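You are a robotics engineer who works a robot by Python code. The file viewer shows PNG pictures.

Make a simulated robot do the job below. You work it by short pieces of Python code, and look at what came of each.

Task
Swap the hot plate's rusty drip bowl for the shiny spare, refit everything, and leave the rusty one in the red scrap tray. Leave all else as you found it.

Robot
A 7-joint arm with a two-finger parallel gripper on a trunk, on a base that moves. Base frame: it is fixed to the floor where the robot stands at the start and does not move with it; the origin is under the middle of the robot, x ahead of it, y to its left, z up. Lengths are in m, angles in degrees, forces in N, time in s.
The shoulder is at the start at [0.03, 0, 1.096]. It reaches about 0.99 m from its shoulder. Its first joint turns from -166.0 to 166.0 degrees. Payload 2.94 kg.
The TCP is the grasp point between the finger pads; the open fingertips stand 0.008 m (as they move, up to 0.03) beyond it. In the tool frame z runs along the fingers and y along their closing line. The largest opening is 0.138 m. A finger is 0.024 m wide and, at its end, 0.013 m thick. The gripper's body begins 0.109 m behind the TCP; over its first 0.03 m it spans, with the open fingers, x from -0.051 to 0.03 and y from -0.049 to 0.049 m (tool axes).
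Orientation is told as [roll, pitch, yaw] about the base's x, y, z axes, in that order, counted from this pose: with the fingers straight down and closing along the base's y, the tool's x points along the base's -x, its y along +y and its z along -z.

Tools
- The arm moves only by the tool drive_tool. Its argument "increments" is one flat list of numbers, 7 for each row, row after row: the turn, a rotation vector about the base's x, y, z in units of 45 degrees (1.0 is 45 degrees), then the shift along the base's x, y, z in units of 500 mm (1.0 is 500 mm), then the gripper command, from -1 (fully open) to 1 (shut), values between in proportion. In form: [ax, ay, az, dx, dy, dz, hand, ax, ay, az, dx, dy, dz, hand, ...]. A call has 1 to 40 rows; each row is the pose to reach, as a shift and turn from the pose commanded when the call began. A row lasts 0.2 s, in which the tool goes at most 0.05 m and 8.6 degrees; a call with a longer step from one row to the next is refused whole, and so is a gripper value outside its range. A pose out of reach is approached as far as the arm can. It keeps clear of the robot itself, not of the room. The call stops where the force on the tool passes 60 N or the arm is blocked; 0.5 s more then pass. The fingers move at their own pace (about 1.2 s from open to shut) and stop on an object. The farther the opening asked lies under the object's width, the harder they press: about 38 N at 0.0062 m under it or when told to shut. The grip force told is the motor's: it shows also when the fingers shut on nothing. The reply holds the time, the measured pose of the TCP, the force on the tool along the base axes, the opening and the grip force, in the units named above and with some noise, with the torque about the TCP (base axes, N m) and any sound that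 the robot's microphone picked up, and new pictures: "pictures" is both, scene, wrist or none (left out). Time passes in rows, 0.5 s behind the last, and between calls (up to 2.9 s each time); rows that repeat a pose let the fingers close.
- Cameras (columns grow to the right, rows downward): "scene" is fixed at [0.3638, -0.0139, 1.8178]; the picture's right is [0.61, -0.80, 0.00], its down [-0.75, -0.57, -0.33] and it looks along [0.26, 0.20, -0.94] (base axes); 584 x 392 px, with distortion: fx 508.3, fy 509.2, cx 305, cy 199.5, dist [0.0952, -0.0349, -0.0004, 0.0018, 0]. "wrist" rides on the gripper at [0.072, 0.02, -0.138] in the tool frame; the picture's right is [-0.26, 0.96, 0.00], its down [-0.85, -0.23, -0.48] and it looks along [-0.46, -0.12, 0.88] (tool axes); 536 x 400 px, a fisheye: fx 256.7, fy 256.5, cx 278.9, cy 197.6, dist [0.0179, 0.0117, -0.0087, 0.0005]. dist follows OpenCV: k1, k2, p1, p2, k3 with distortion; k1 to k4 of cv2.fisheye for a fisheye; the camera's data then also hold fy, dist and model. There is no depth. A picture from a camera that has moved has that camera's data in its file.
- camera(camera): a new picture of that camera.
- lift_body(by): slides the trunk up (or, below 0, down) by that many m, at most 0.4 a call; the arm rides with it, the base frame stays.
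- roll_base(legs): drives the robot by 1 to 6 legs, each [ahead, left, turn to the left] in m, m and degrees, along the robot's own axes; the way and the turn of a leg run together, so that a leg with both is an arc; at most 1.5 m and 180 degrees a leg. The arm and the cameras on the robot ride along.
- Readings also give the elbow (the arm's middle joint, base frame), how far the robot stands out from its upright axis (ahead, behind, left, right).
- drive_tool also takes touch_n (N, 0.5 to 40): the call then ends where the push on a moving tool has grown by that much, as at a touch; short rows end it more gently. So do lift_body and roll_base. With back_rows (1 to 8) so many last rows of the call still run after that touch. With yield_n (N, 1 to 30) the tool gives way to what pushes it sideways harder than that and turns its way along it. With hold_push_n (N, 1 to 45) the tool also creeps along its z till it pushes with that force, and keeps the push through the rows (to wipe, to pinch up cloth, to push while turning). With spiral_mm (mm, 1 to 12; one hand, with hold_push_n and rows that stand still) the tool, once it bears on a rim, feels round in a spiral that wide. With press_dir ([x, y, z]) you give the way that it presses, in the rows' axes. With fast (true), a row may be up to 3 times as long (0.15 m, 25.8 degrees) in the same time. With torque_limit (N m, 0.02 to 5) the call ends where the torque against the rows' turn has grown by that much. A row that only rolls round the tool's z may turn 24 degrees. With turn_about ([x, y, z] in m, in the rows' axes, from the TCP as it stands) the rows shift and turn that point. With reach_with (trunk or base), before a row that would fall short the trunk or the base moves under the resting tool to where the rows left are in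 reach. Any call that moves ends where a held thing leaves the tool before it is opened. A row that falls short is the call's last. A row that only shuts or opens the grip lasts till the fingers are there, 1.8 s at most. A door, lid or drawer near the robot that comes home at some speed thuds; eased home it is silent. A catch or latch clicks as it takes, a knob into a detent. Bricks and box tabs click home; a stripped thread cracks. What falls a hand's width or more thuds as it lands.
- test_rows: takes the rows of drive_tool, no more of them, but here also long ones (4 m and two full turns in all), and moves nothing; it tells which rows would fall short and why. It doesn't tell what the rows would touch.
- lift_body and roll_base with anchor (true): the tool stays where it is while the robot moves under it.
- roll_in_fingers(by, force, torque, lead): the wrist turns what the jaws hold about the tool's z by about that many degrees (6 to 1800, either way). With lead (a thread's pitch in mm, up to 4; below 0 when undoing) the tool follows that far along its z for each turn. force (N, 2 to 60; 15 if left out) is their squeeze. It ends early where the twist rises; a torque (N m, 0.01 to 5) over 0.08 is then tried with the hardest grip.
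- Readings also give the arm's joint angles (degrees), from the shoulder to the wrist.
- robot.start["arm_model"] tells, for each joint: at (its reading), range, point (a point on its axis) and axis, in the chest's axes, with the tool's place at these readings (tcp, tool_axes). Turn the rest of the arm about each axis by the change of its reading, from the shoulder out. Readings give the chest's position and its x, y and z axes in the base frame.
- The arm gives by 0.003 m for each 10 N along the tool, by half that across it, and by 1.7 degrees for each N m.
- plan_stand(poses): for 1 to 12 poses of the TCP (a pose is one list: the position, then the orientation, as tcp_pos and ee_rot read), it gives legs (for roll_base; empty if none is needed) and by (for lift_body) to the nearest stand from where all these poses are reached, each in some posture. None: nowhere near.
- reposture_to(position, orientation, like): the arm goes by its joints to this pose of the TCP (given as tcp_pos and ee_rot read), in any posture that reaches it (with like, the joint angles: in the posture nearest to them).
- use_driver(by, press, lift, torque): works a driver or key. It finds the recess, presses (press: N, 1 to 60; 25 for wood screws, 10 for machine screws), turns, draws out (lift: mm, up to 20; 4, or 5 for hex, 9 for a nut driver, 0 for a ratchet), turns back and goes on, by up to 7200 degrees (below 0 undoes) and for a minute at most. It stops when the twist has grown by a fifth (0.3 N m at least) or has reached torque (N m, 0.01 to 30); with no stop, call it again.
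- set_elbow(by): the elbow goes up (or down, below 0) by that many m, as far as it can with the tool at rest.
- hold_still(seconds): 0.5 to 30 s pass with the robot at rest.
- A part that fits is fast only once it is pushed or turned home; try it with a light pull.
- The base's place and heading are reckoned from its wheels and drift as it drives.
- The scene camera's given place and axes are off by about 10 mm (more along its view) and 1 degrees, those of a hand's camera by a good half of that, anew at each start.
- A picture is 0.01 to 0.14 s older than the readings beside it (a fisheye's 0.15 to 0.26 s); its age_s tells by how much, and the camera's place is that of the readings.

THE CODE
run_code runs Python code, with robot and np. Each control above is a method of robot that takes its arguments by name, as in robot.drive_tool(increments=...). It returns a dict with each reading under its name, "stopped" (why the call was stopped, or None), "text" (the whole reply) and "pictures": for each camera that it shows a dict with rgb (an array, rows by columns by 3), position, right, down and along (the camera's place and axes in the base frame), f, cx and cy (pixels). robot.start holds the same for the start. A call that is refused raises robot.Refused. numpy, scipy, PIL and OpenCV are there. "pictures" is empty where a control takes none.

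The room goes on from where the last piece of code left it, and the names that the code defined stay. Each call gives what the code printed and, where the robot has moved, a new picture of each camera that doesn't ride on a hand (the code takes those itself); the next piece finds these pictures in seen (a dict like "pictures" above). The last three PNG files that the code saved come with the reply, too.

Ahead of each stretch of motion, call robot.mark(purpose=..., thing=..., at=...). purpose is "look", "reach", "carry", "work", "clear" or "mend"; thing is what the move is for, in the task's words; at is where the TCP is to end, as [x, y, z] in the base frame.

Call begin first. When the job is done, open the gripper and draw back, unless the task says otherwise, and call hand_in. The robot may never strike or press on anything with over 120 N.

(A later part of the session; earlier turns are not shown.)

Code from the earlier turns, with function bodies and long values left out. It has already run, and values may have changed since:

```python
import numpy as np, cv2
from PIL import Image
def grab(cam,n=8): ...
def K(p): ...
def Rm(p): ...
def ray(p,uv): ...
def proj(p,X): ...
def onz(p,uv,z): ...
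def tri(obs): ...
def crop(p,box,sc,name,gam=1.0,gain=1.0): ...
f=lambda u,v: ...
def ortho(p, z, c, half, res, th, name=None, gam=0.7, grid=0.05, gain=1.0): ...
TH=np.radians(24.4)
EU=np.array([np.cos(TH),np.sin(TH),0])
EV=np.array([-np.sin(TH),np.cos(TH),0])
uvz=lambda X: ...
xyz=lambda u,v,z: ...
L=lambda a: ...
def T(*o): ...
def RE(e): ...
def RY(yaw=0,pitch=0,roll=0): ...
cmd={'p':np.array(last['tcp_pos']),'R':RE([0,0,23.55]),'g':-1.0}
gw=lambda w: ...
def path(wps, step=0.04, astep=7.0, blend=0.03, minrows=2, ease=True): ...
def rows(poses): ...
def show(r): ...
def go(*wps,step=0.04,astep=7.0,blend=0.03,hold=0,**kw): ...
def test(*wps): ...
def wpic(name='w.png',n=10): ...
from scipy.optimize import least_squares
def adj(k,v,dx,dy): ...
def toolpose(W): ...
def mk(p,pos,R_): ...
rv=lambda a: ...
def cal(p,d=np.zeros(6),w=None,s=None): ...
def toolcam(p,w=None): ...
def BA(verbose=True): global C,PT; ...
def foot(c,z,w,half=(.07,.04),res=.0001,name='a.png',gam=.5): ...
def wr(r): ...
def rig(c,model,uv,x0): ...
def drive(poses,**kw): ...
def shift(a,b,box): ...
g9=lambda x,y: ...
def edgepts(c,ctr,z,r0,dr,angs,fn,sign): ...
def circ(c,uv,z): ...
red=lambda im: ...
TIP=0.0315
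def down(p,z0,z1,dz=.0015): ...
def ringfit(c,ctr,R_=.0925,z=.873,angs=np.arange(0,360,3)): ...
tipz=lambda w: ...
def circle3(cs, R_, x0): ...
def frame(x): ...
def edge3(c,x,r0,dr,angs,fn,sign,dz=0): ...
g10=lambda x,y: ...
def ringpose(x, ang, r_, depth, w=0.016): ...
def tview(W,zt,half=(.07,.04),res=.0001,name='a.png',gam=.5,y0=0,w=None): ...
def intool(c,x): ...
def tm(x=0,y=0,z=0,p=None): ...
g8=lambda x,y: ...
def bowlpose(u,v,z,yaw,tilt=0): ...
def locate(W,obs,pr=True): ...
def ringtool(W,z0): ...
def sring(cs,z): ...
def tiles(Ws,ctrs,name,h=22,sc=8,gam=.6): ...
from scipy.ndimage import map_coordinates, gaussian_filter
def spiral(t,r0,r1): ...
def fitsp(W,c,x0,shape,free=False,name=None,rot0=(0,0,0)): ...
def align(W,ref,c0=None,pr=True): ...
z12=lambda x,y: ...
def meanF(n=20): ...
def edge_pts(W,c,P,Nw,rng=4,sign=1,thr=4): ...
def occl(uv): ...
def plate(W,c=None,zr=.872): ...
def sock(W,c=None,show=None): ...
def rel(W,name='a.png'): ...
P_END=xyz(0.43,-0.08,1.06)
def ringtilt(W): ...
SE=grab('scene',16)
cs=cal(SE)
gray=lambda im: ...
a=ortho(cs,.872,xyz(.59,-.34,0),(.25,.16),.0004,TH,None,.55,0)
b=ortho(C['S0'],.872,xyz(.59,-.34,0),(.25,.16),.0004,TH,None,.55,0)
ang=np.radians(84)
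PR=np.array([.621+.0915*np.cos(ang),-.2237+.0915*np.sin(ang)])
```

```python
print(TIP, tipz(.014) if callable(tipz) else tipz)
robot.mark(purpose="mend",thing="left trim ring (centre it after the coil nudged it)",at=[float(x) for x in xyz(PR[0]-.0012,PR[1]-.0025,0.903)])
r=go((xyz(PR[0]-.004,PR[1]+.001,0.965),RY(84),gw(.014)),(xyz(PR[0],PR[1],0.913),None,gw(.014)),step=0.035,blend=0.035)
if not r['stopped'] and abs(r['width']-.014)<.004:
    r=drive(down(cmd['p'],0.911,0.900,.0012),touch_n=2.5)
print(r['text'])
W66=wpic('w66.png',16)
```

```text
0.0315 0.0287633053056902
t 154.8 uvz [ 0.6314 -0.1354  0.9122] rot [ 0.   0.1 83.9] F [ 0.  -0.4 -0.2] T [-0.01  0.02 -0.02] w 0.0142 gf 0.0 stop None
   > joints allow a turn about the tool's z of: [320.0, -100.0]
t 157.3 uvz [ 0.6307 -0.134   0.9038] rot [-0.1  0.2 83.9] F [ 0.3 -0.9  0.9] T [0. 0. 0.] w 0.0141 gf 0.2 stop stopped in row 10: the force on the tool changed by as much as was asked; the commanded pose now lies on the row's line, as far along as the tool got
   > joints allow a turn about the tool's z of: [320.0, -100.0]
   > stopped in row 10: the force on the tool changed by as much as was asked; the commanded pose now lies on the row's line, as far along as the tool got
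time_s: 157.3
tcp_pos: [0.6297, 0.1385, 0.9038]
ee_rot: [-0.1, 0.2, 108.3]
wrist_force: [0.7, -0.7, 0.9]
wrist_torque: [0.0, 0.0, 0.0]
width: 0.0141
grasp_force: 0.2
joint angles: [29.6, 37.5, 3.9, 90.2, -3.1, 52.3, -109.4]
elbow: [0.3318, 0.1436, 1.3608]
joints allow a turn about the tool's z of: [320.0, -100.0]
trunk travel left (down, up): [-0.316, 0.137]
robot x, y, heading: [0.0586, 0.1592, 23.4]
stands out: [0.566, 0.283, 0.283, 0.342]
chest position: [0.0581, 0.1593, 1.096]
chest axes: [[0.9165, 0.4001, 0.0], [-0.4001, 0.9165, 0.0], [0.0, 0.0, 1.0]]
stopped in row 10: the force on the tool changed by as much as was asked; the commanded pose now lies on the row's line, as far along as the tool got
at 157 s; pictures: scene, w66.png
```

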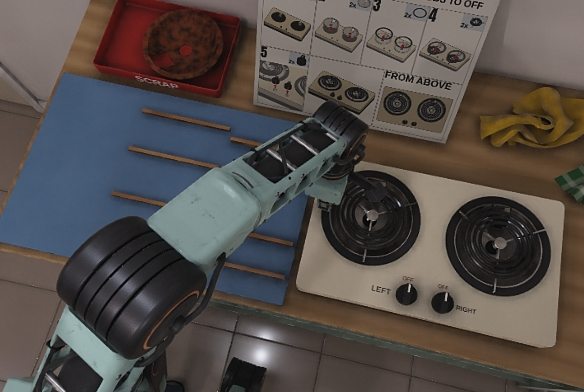

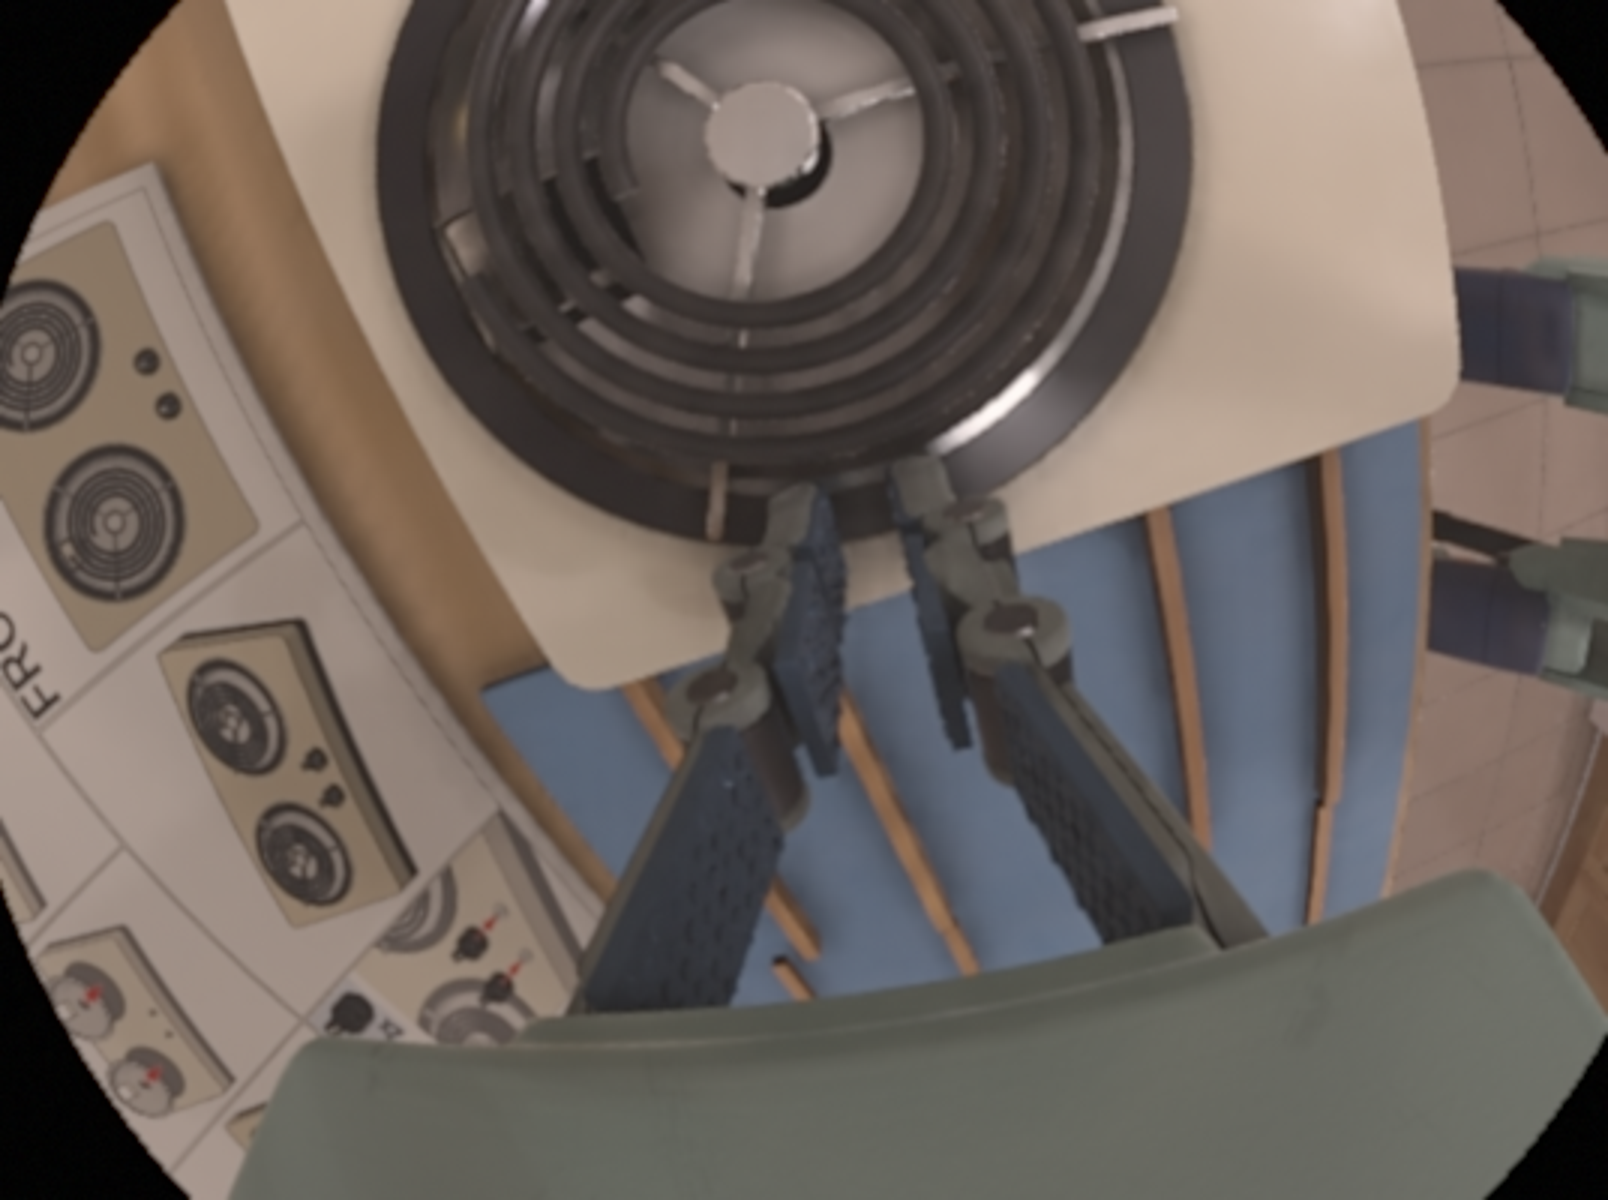

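```python
def ringoff(W):
    c=cal(W)
    t=np.linspace(0,2*np.pi,90,endpoint=False); N=np.cos(t)[:,None]*EU+np.sin(t)[:,None]*EV
    def cf(q,z,r0):
        X=np.array([[p@EU,p@EV] for p in onz(c,q,z)])
        return least_squares(lambda x:np.linalg.norm(X-x[:2],axis=1)-x[2],[.621,-.2237,r0],loss='soft_l1',f_scale=.0002).x
    q,ok=edge_pts(W,c,xyz(.621,-.2237,.8843)+.0115*N,N,6,sign=-1,thr=4); h=cf(q[ok],.8843,.0115)
    q,ok=edge_pts(W,c,xyz(h[0],h[1],.8843)+h[2]*N,N,2,sign=-1,thr=4); h=cf(q[ok],.8843,.0115)
    t=np.radians(np.r_[np.arange(-35,54,1.),np.arange(110,172,1.)]); N=np.cos(t)[:,None]*EU+np.sin(t)[:,None]*EV
    q,ok=edge_pts(W,c,xyz(.621,-.2237,.872)+.0932*N,N,10,thr=12); ok&=q[:,1]>3; s=cf(q[ok],.872,.093)
    print('hub',h.round(4),'ring',s.round(4),'ring-hub mm',((s-h)[:2]*1000).round(2),ok.sum())
ringoff(W66); u0=uvz(cmd['p']); print(u0)
pts=[(u0[0],u0[1],u0[2]-.0005),(u0[0]-.0005,u0[1]-.0009,u0[2]-.0006),(u0[0]-.0010,u0[1]-.0019,u0[2]-.0006),(u0[0]-.0014,u0[1]-.0029,u0[2]-.0006)]
r=drive([(xyz(*p),cmd['R'],cmd['g']) for p in pts])
W67=wpic('w67.png',16); ringoff(W67)
```

```text
hub [ 0.6195 -0.221   0.0107] ring [ 0.6209 -0.2187  0.0926] ring-hub mm [1.4  2.28] 151
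[ 0.6306 -0.1327  0.9038]
t 158.1 uvz [ 0.6278 -0.1348  0.9027] rot [-0.1  0.1 83.9] F [-0.1  0.8  2. ] T [ 0.   -0.01  0.  ] w 0.0141 gf 0.0 stop None
   > joints allow a turn about the tool's z of: [320.0, -100.0]
hub [ 0.6201 -0.2245  0.0108] ring [ 0.6214 -0.2223  0.0934] ring-hub mm [1.35 2.14] 151
at 158 s; pictures: scene, w67.png
```

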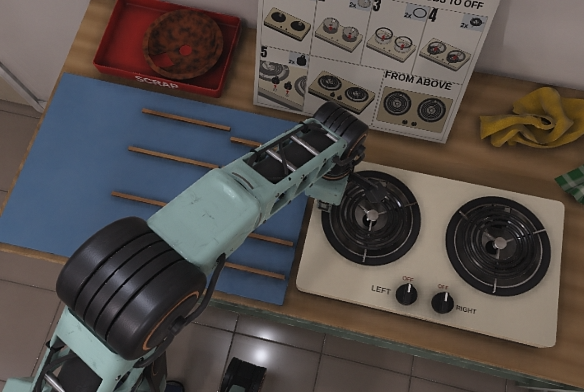

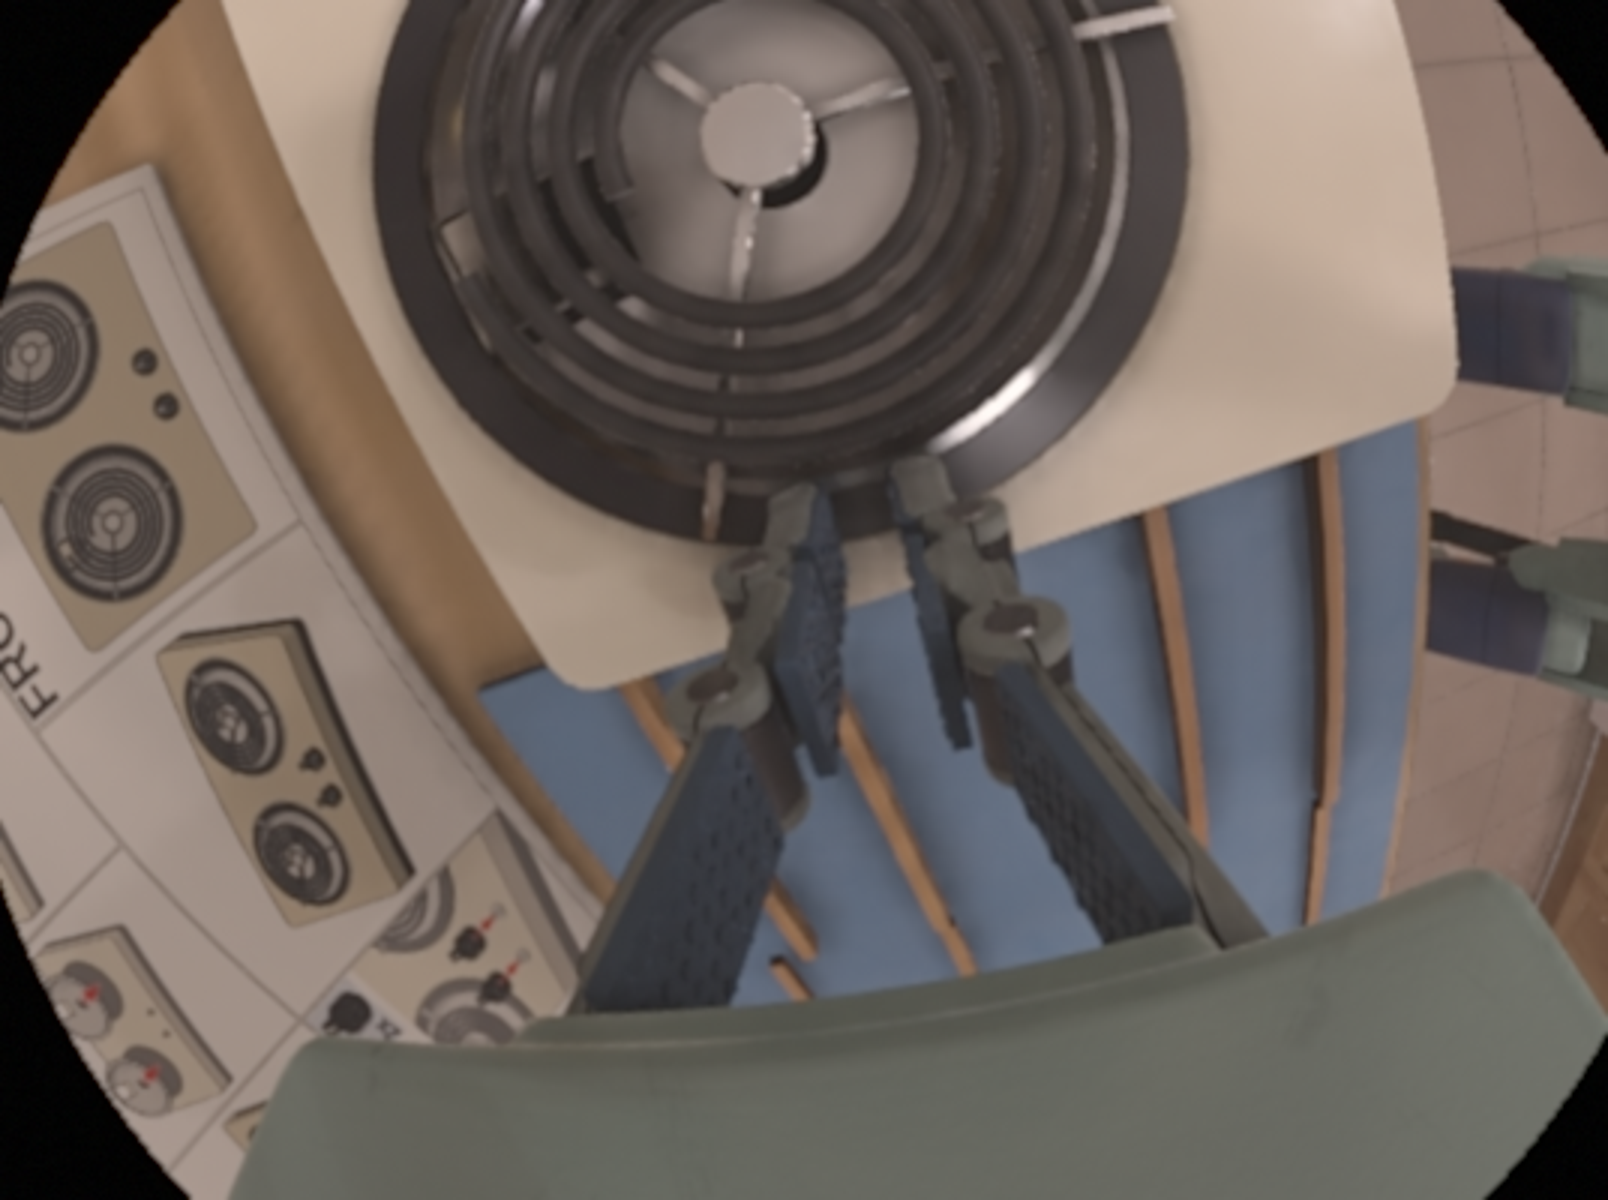

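```python
u0=uvz(cmd['p'])
pts=[(u0[0]-.0003,u0[1]-.0008,u0[2]-.0004),(u0[0]-.0007,u0[1]-.0018,u0[2]-.0005),(u0[0]-.0010,u0[1]-.0028,u0[2]-.0005)]
r=drive([(xyz(*p),cmd['R'],cmd['g']) for p in pts])
W68=wpic('w68.png',16); ringoff(W68)
```

```text
t 159.0 uvz [ 0.6286 -0.1397  0.9021] rot [-0.1  0.1 83.9] F [0.7 1.2 2.9] T [ 0.   -0.01  0.01] w 0.0141 gf 0.0 stop None
   > joints allow a turn about the tool's z of: [320.0, -100.0]
hub [ 0.6204 -0.2242  0.0107] ring [ 0.6213 -0.2249  0.0926] ring-hub mm [ 0.93 -0.69] 151
at 159 s; pictures: scene, w68.png
```

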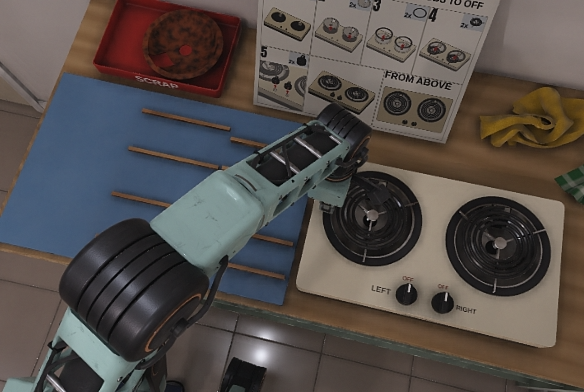

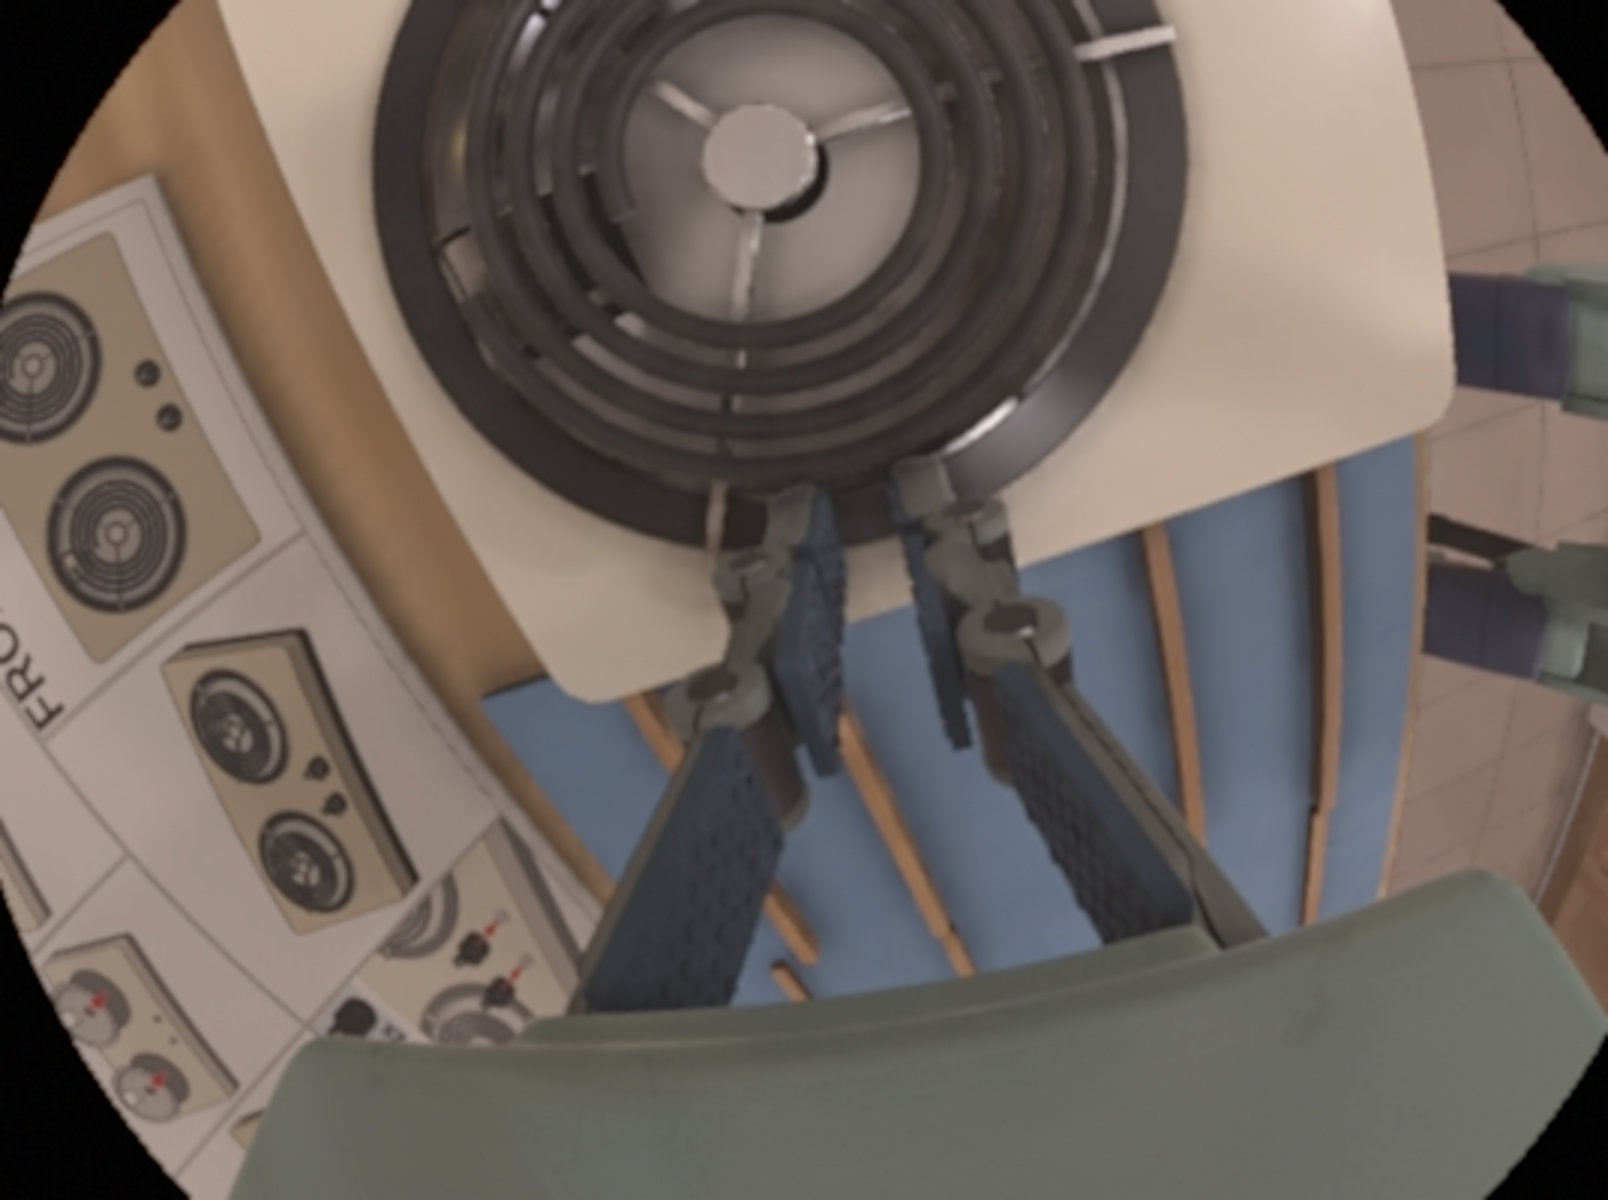

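```python
P_END=xyz(0.44,-0.05,1.06)
robot.mark(purpose="clear",thing="left trim ring",at=[float(x) for x in P_END])
u0=uvz(cmd['p'])
first=[(xyz(u0[0],u0[1]+.0003,u0[2]+.003),cmd['R'],cmd['g'])]
ps=first+path([(xyz(u0[0],u0[1]+.001,0.965),None,None),(P_END,None,-1.0)],0.036,7.0,0.03)
r=drive(ps); print(r['text'][:260], 'heard' in r['text'])
SE=grab('scene',16); cs=cal(SE)
print(sring(cs,.8735)); print(sring(C['S0'],.8735))
crop(SE,(0,0,584,392),3,'se.png',.7)
a=ortho(cs,.872,xyz(.59,-.34,0),(.25,.16),.0004,TH,None,.55,0)
b=ortho(C['S0'],.872,xyz(.59,-.34,0),(.25,.16),.0004,TH,None,.55,0)
Image.fromarray(np.vstack([a,b])).save('a.png')
W69=wpic('w69.png',10)
```

```text
t 161.7 uvz [ 0.4394 -0.0501  1.0605] rot [-0.2 -0.  83.9] F [ 0.3 -0.1  0.5] T [0.   0.01 0.02] w 0.1375 gf 0.0 stop None
   > joints allow a turn about the tool's z of: [290.0, -50.0]
time_s: 161.7
tcp_pos: [0.4208, 0.1359, 1.0605]
ee_rot: [-0.2, 0.0, 108.3]
wrist_force: [0.3, 0.0, 0.5]
wrist_torque: [0.0, 0.01, 0.02]
width: 0.1375
grasp_force: 0.0
joint angles: [33.6, -4.2, 3.9, 120.7, 0.4, 63.4, -114.6]
elbow: [0.0925, 0.171, 1.4613]
join False
(array([ 0.6191, -0.2237,  0.8735]), np.float64(0.0936), 0.00023, 120)
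(array([ 0.6197, -0.2231,  0.8735]), np.float64(0.0937), 0.00019, 120)
at 162 s; pictures: scene, se.png, a.png, w69.png
```

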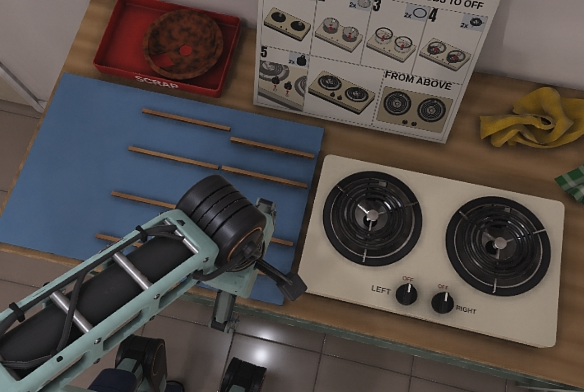

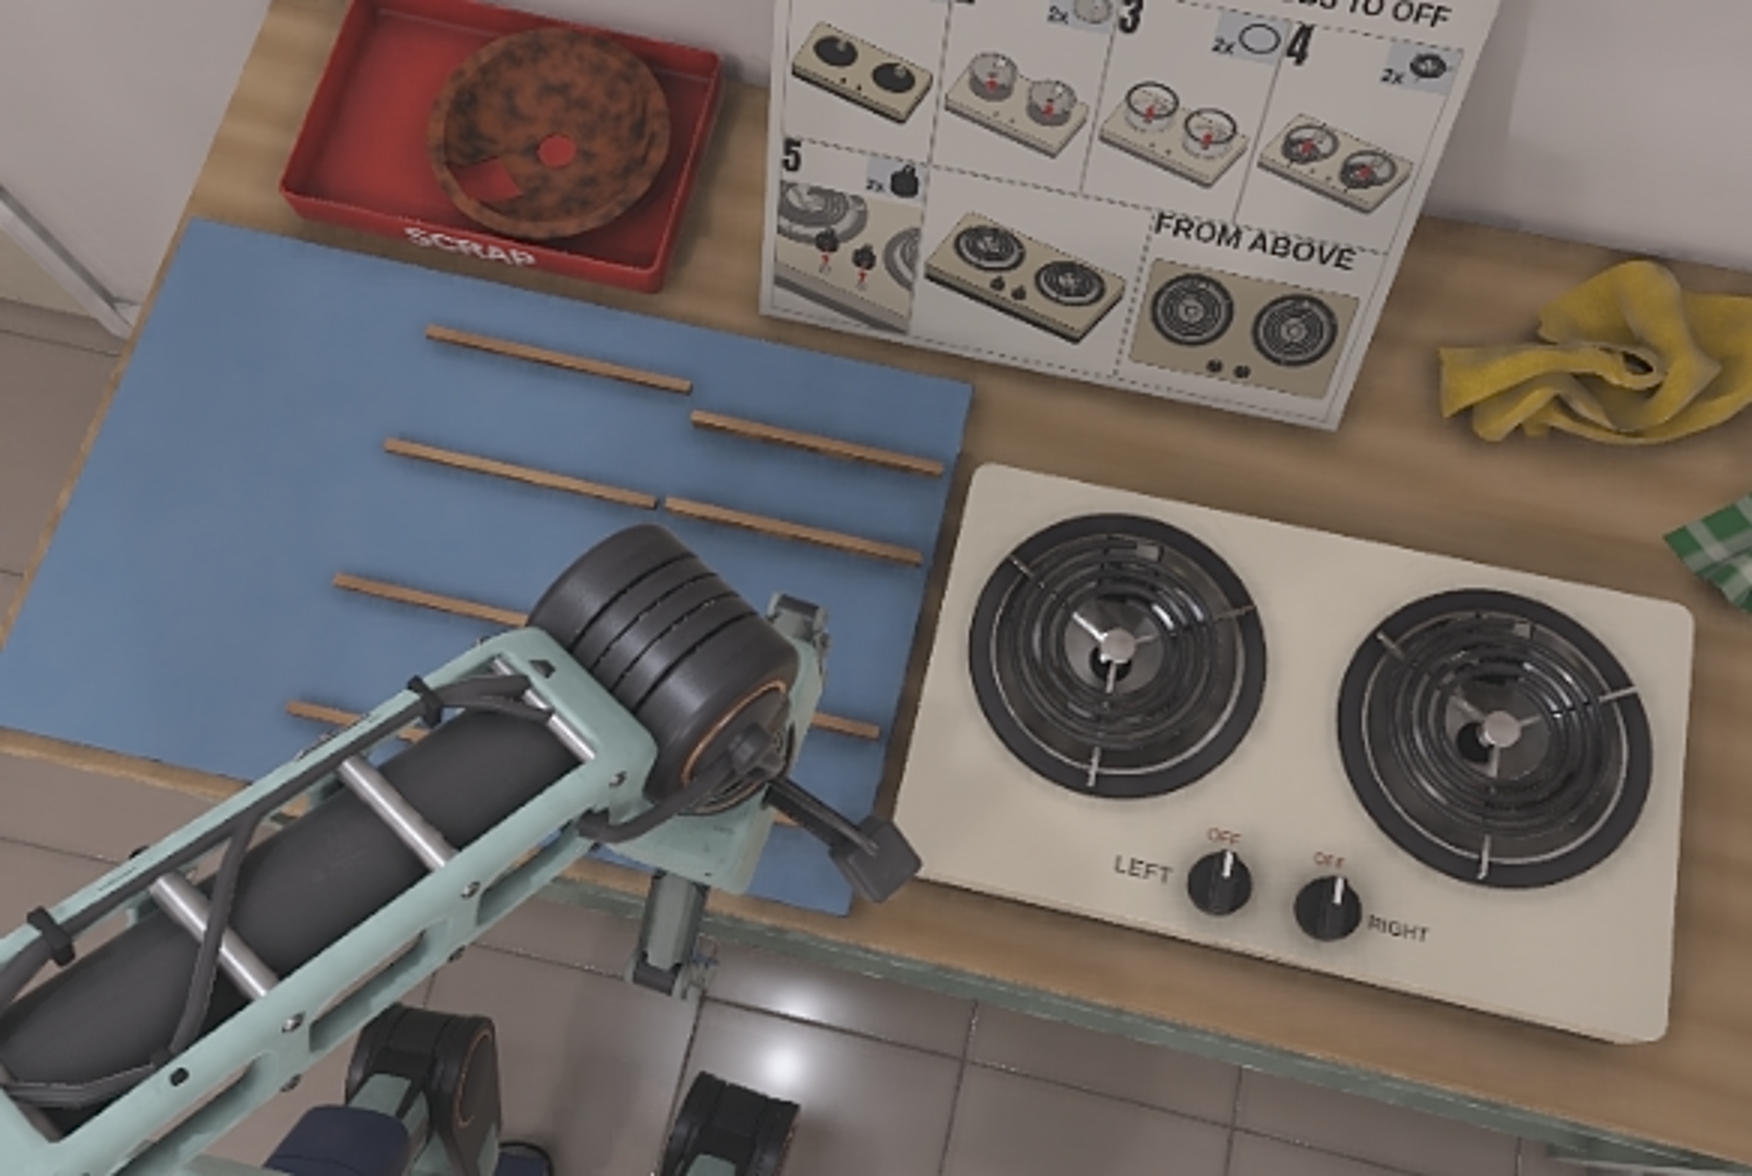

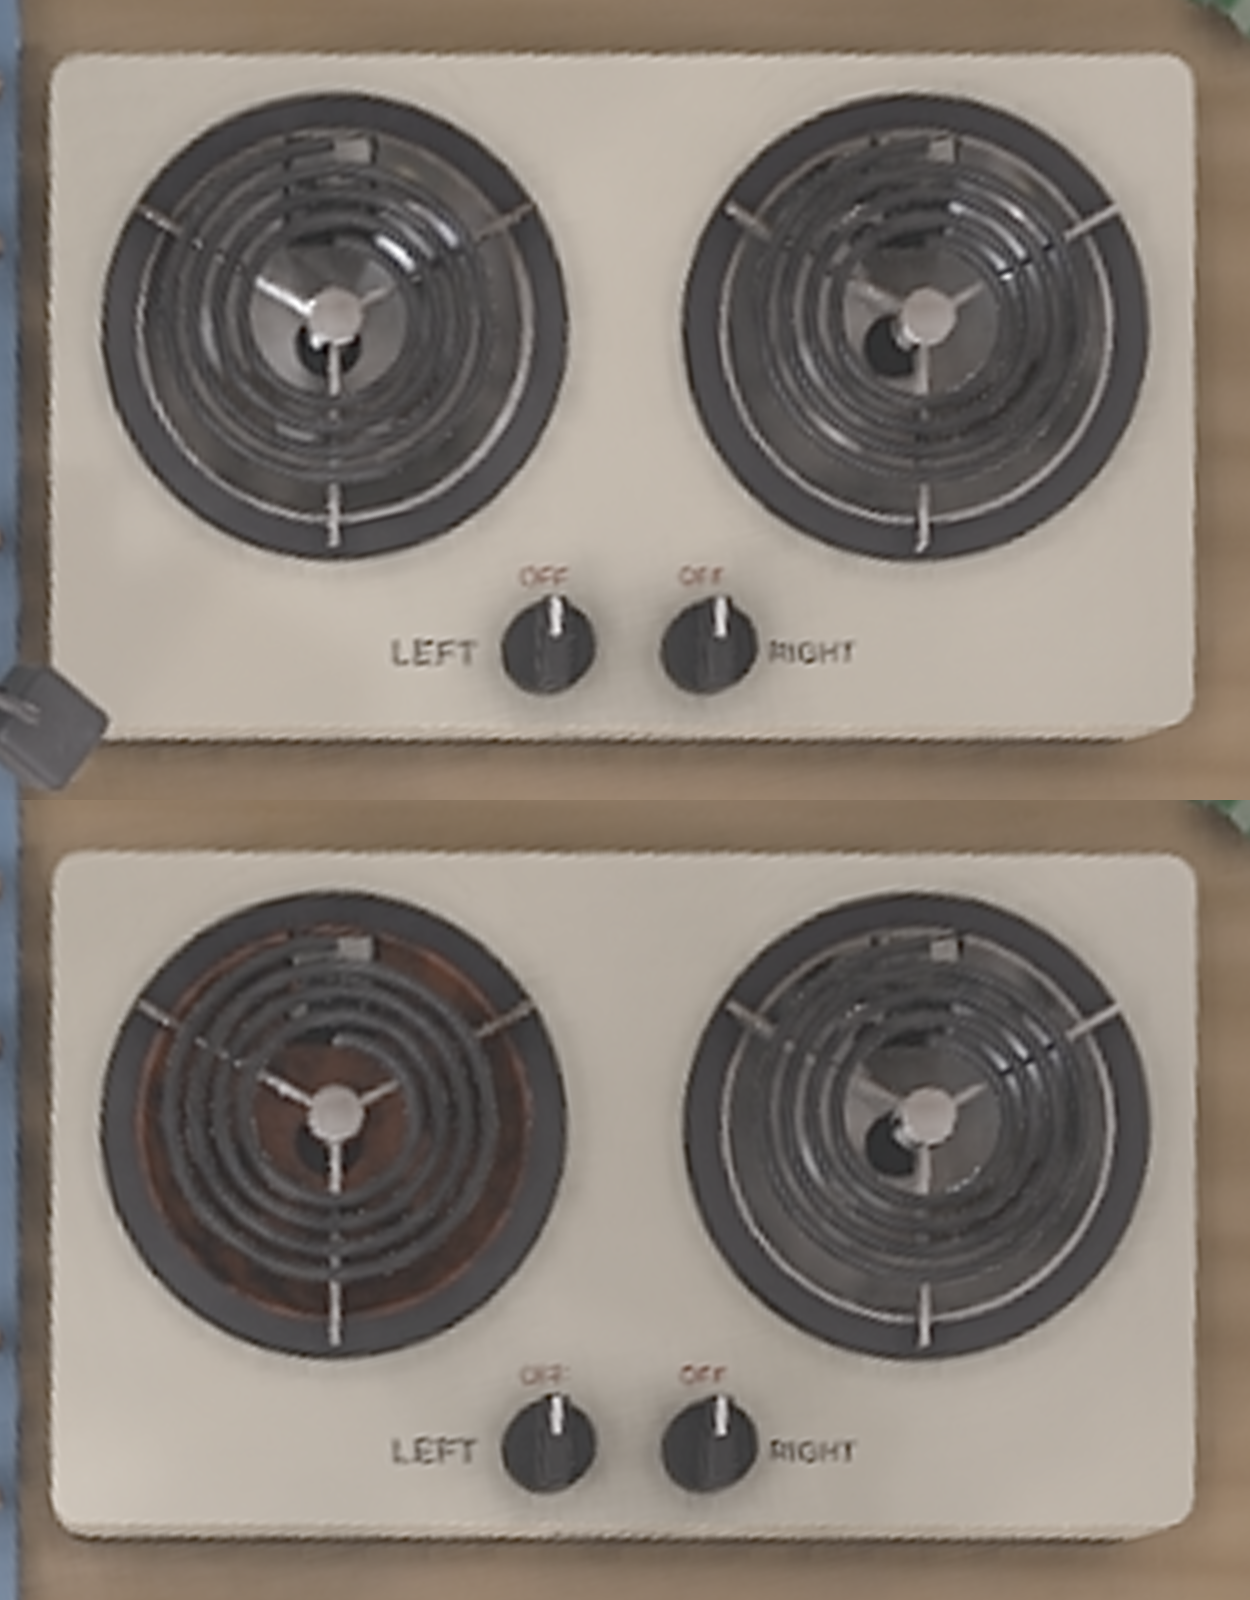

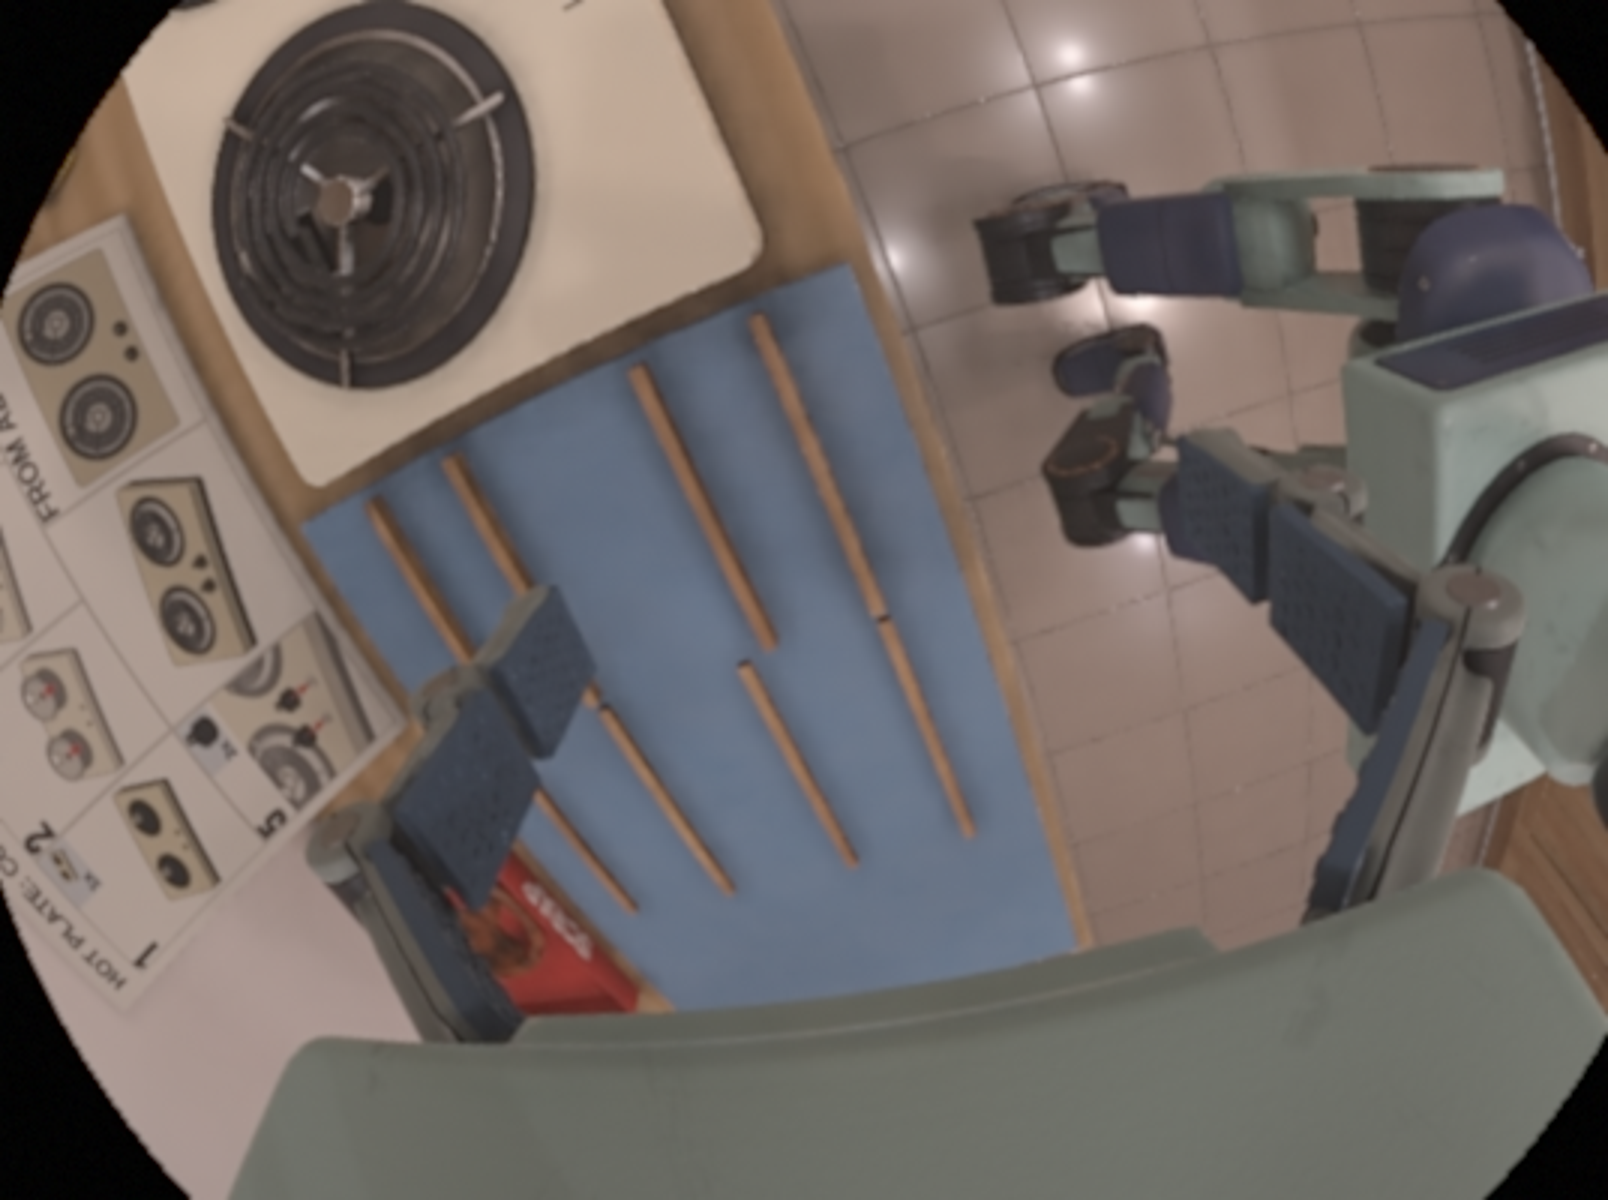

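Request:
hand_in()

```text
Handed in.
```

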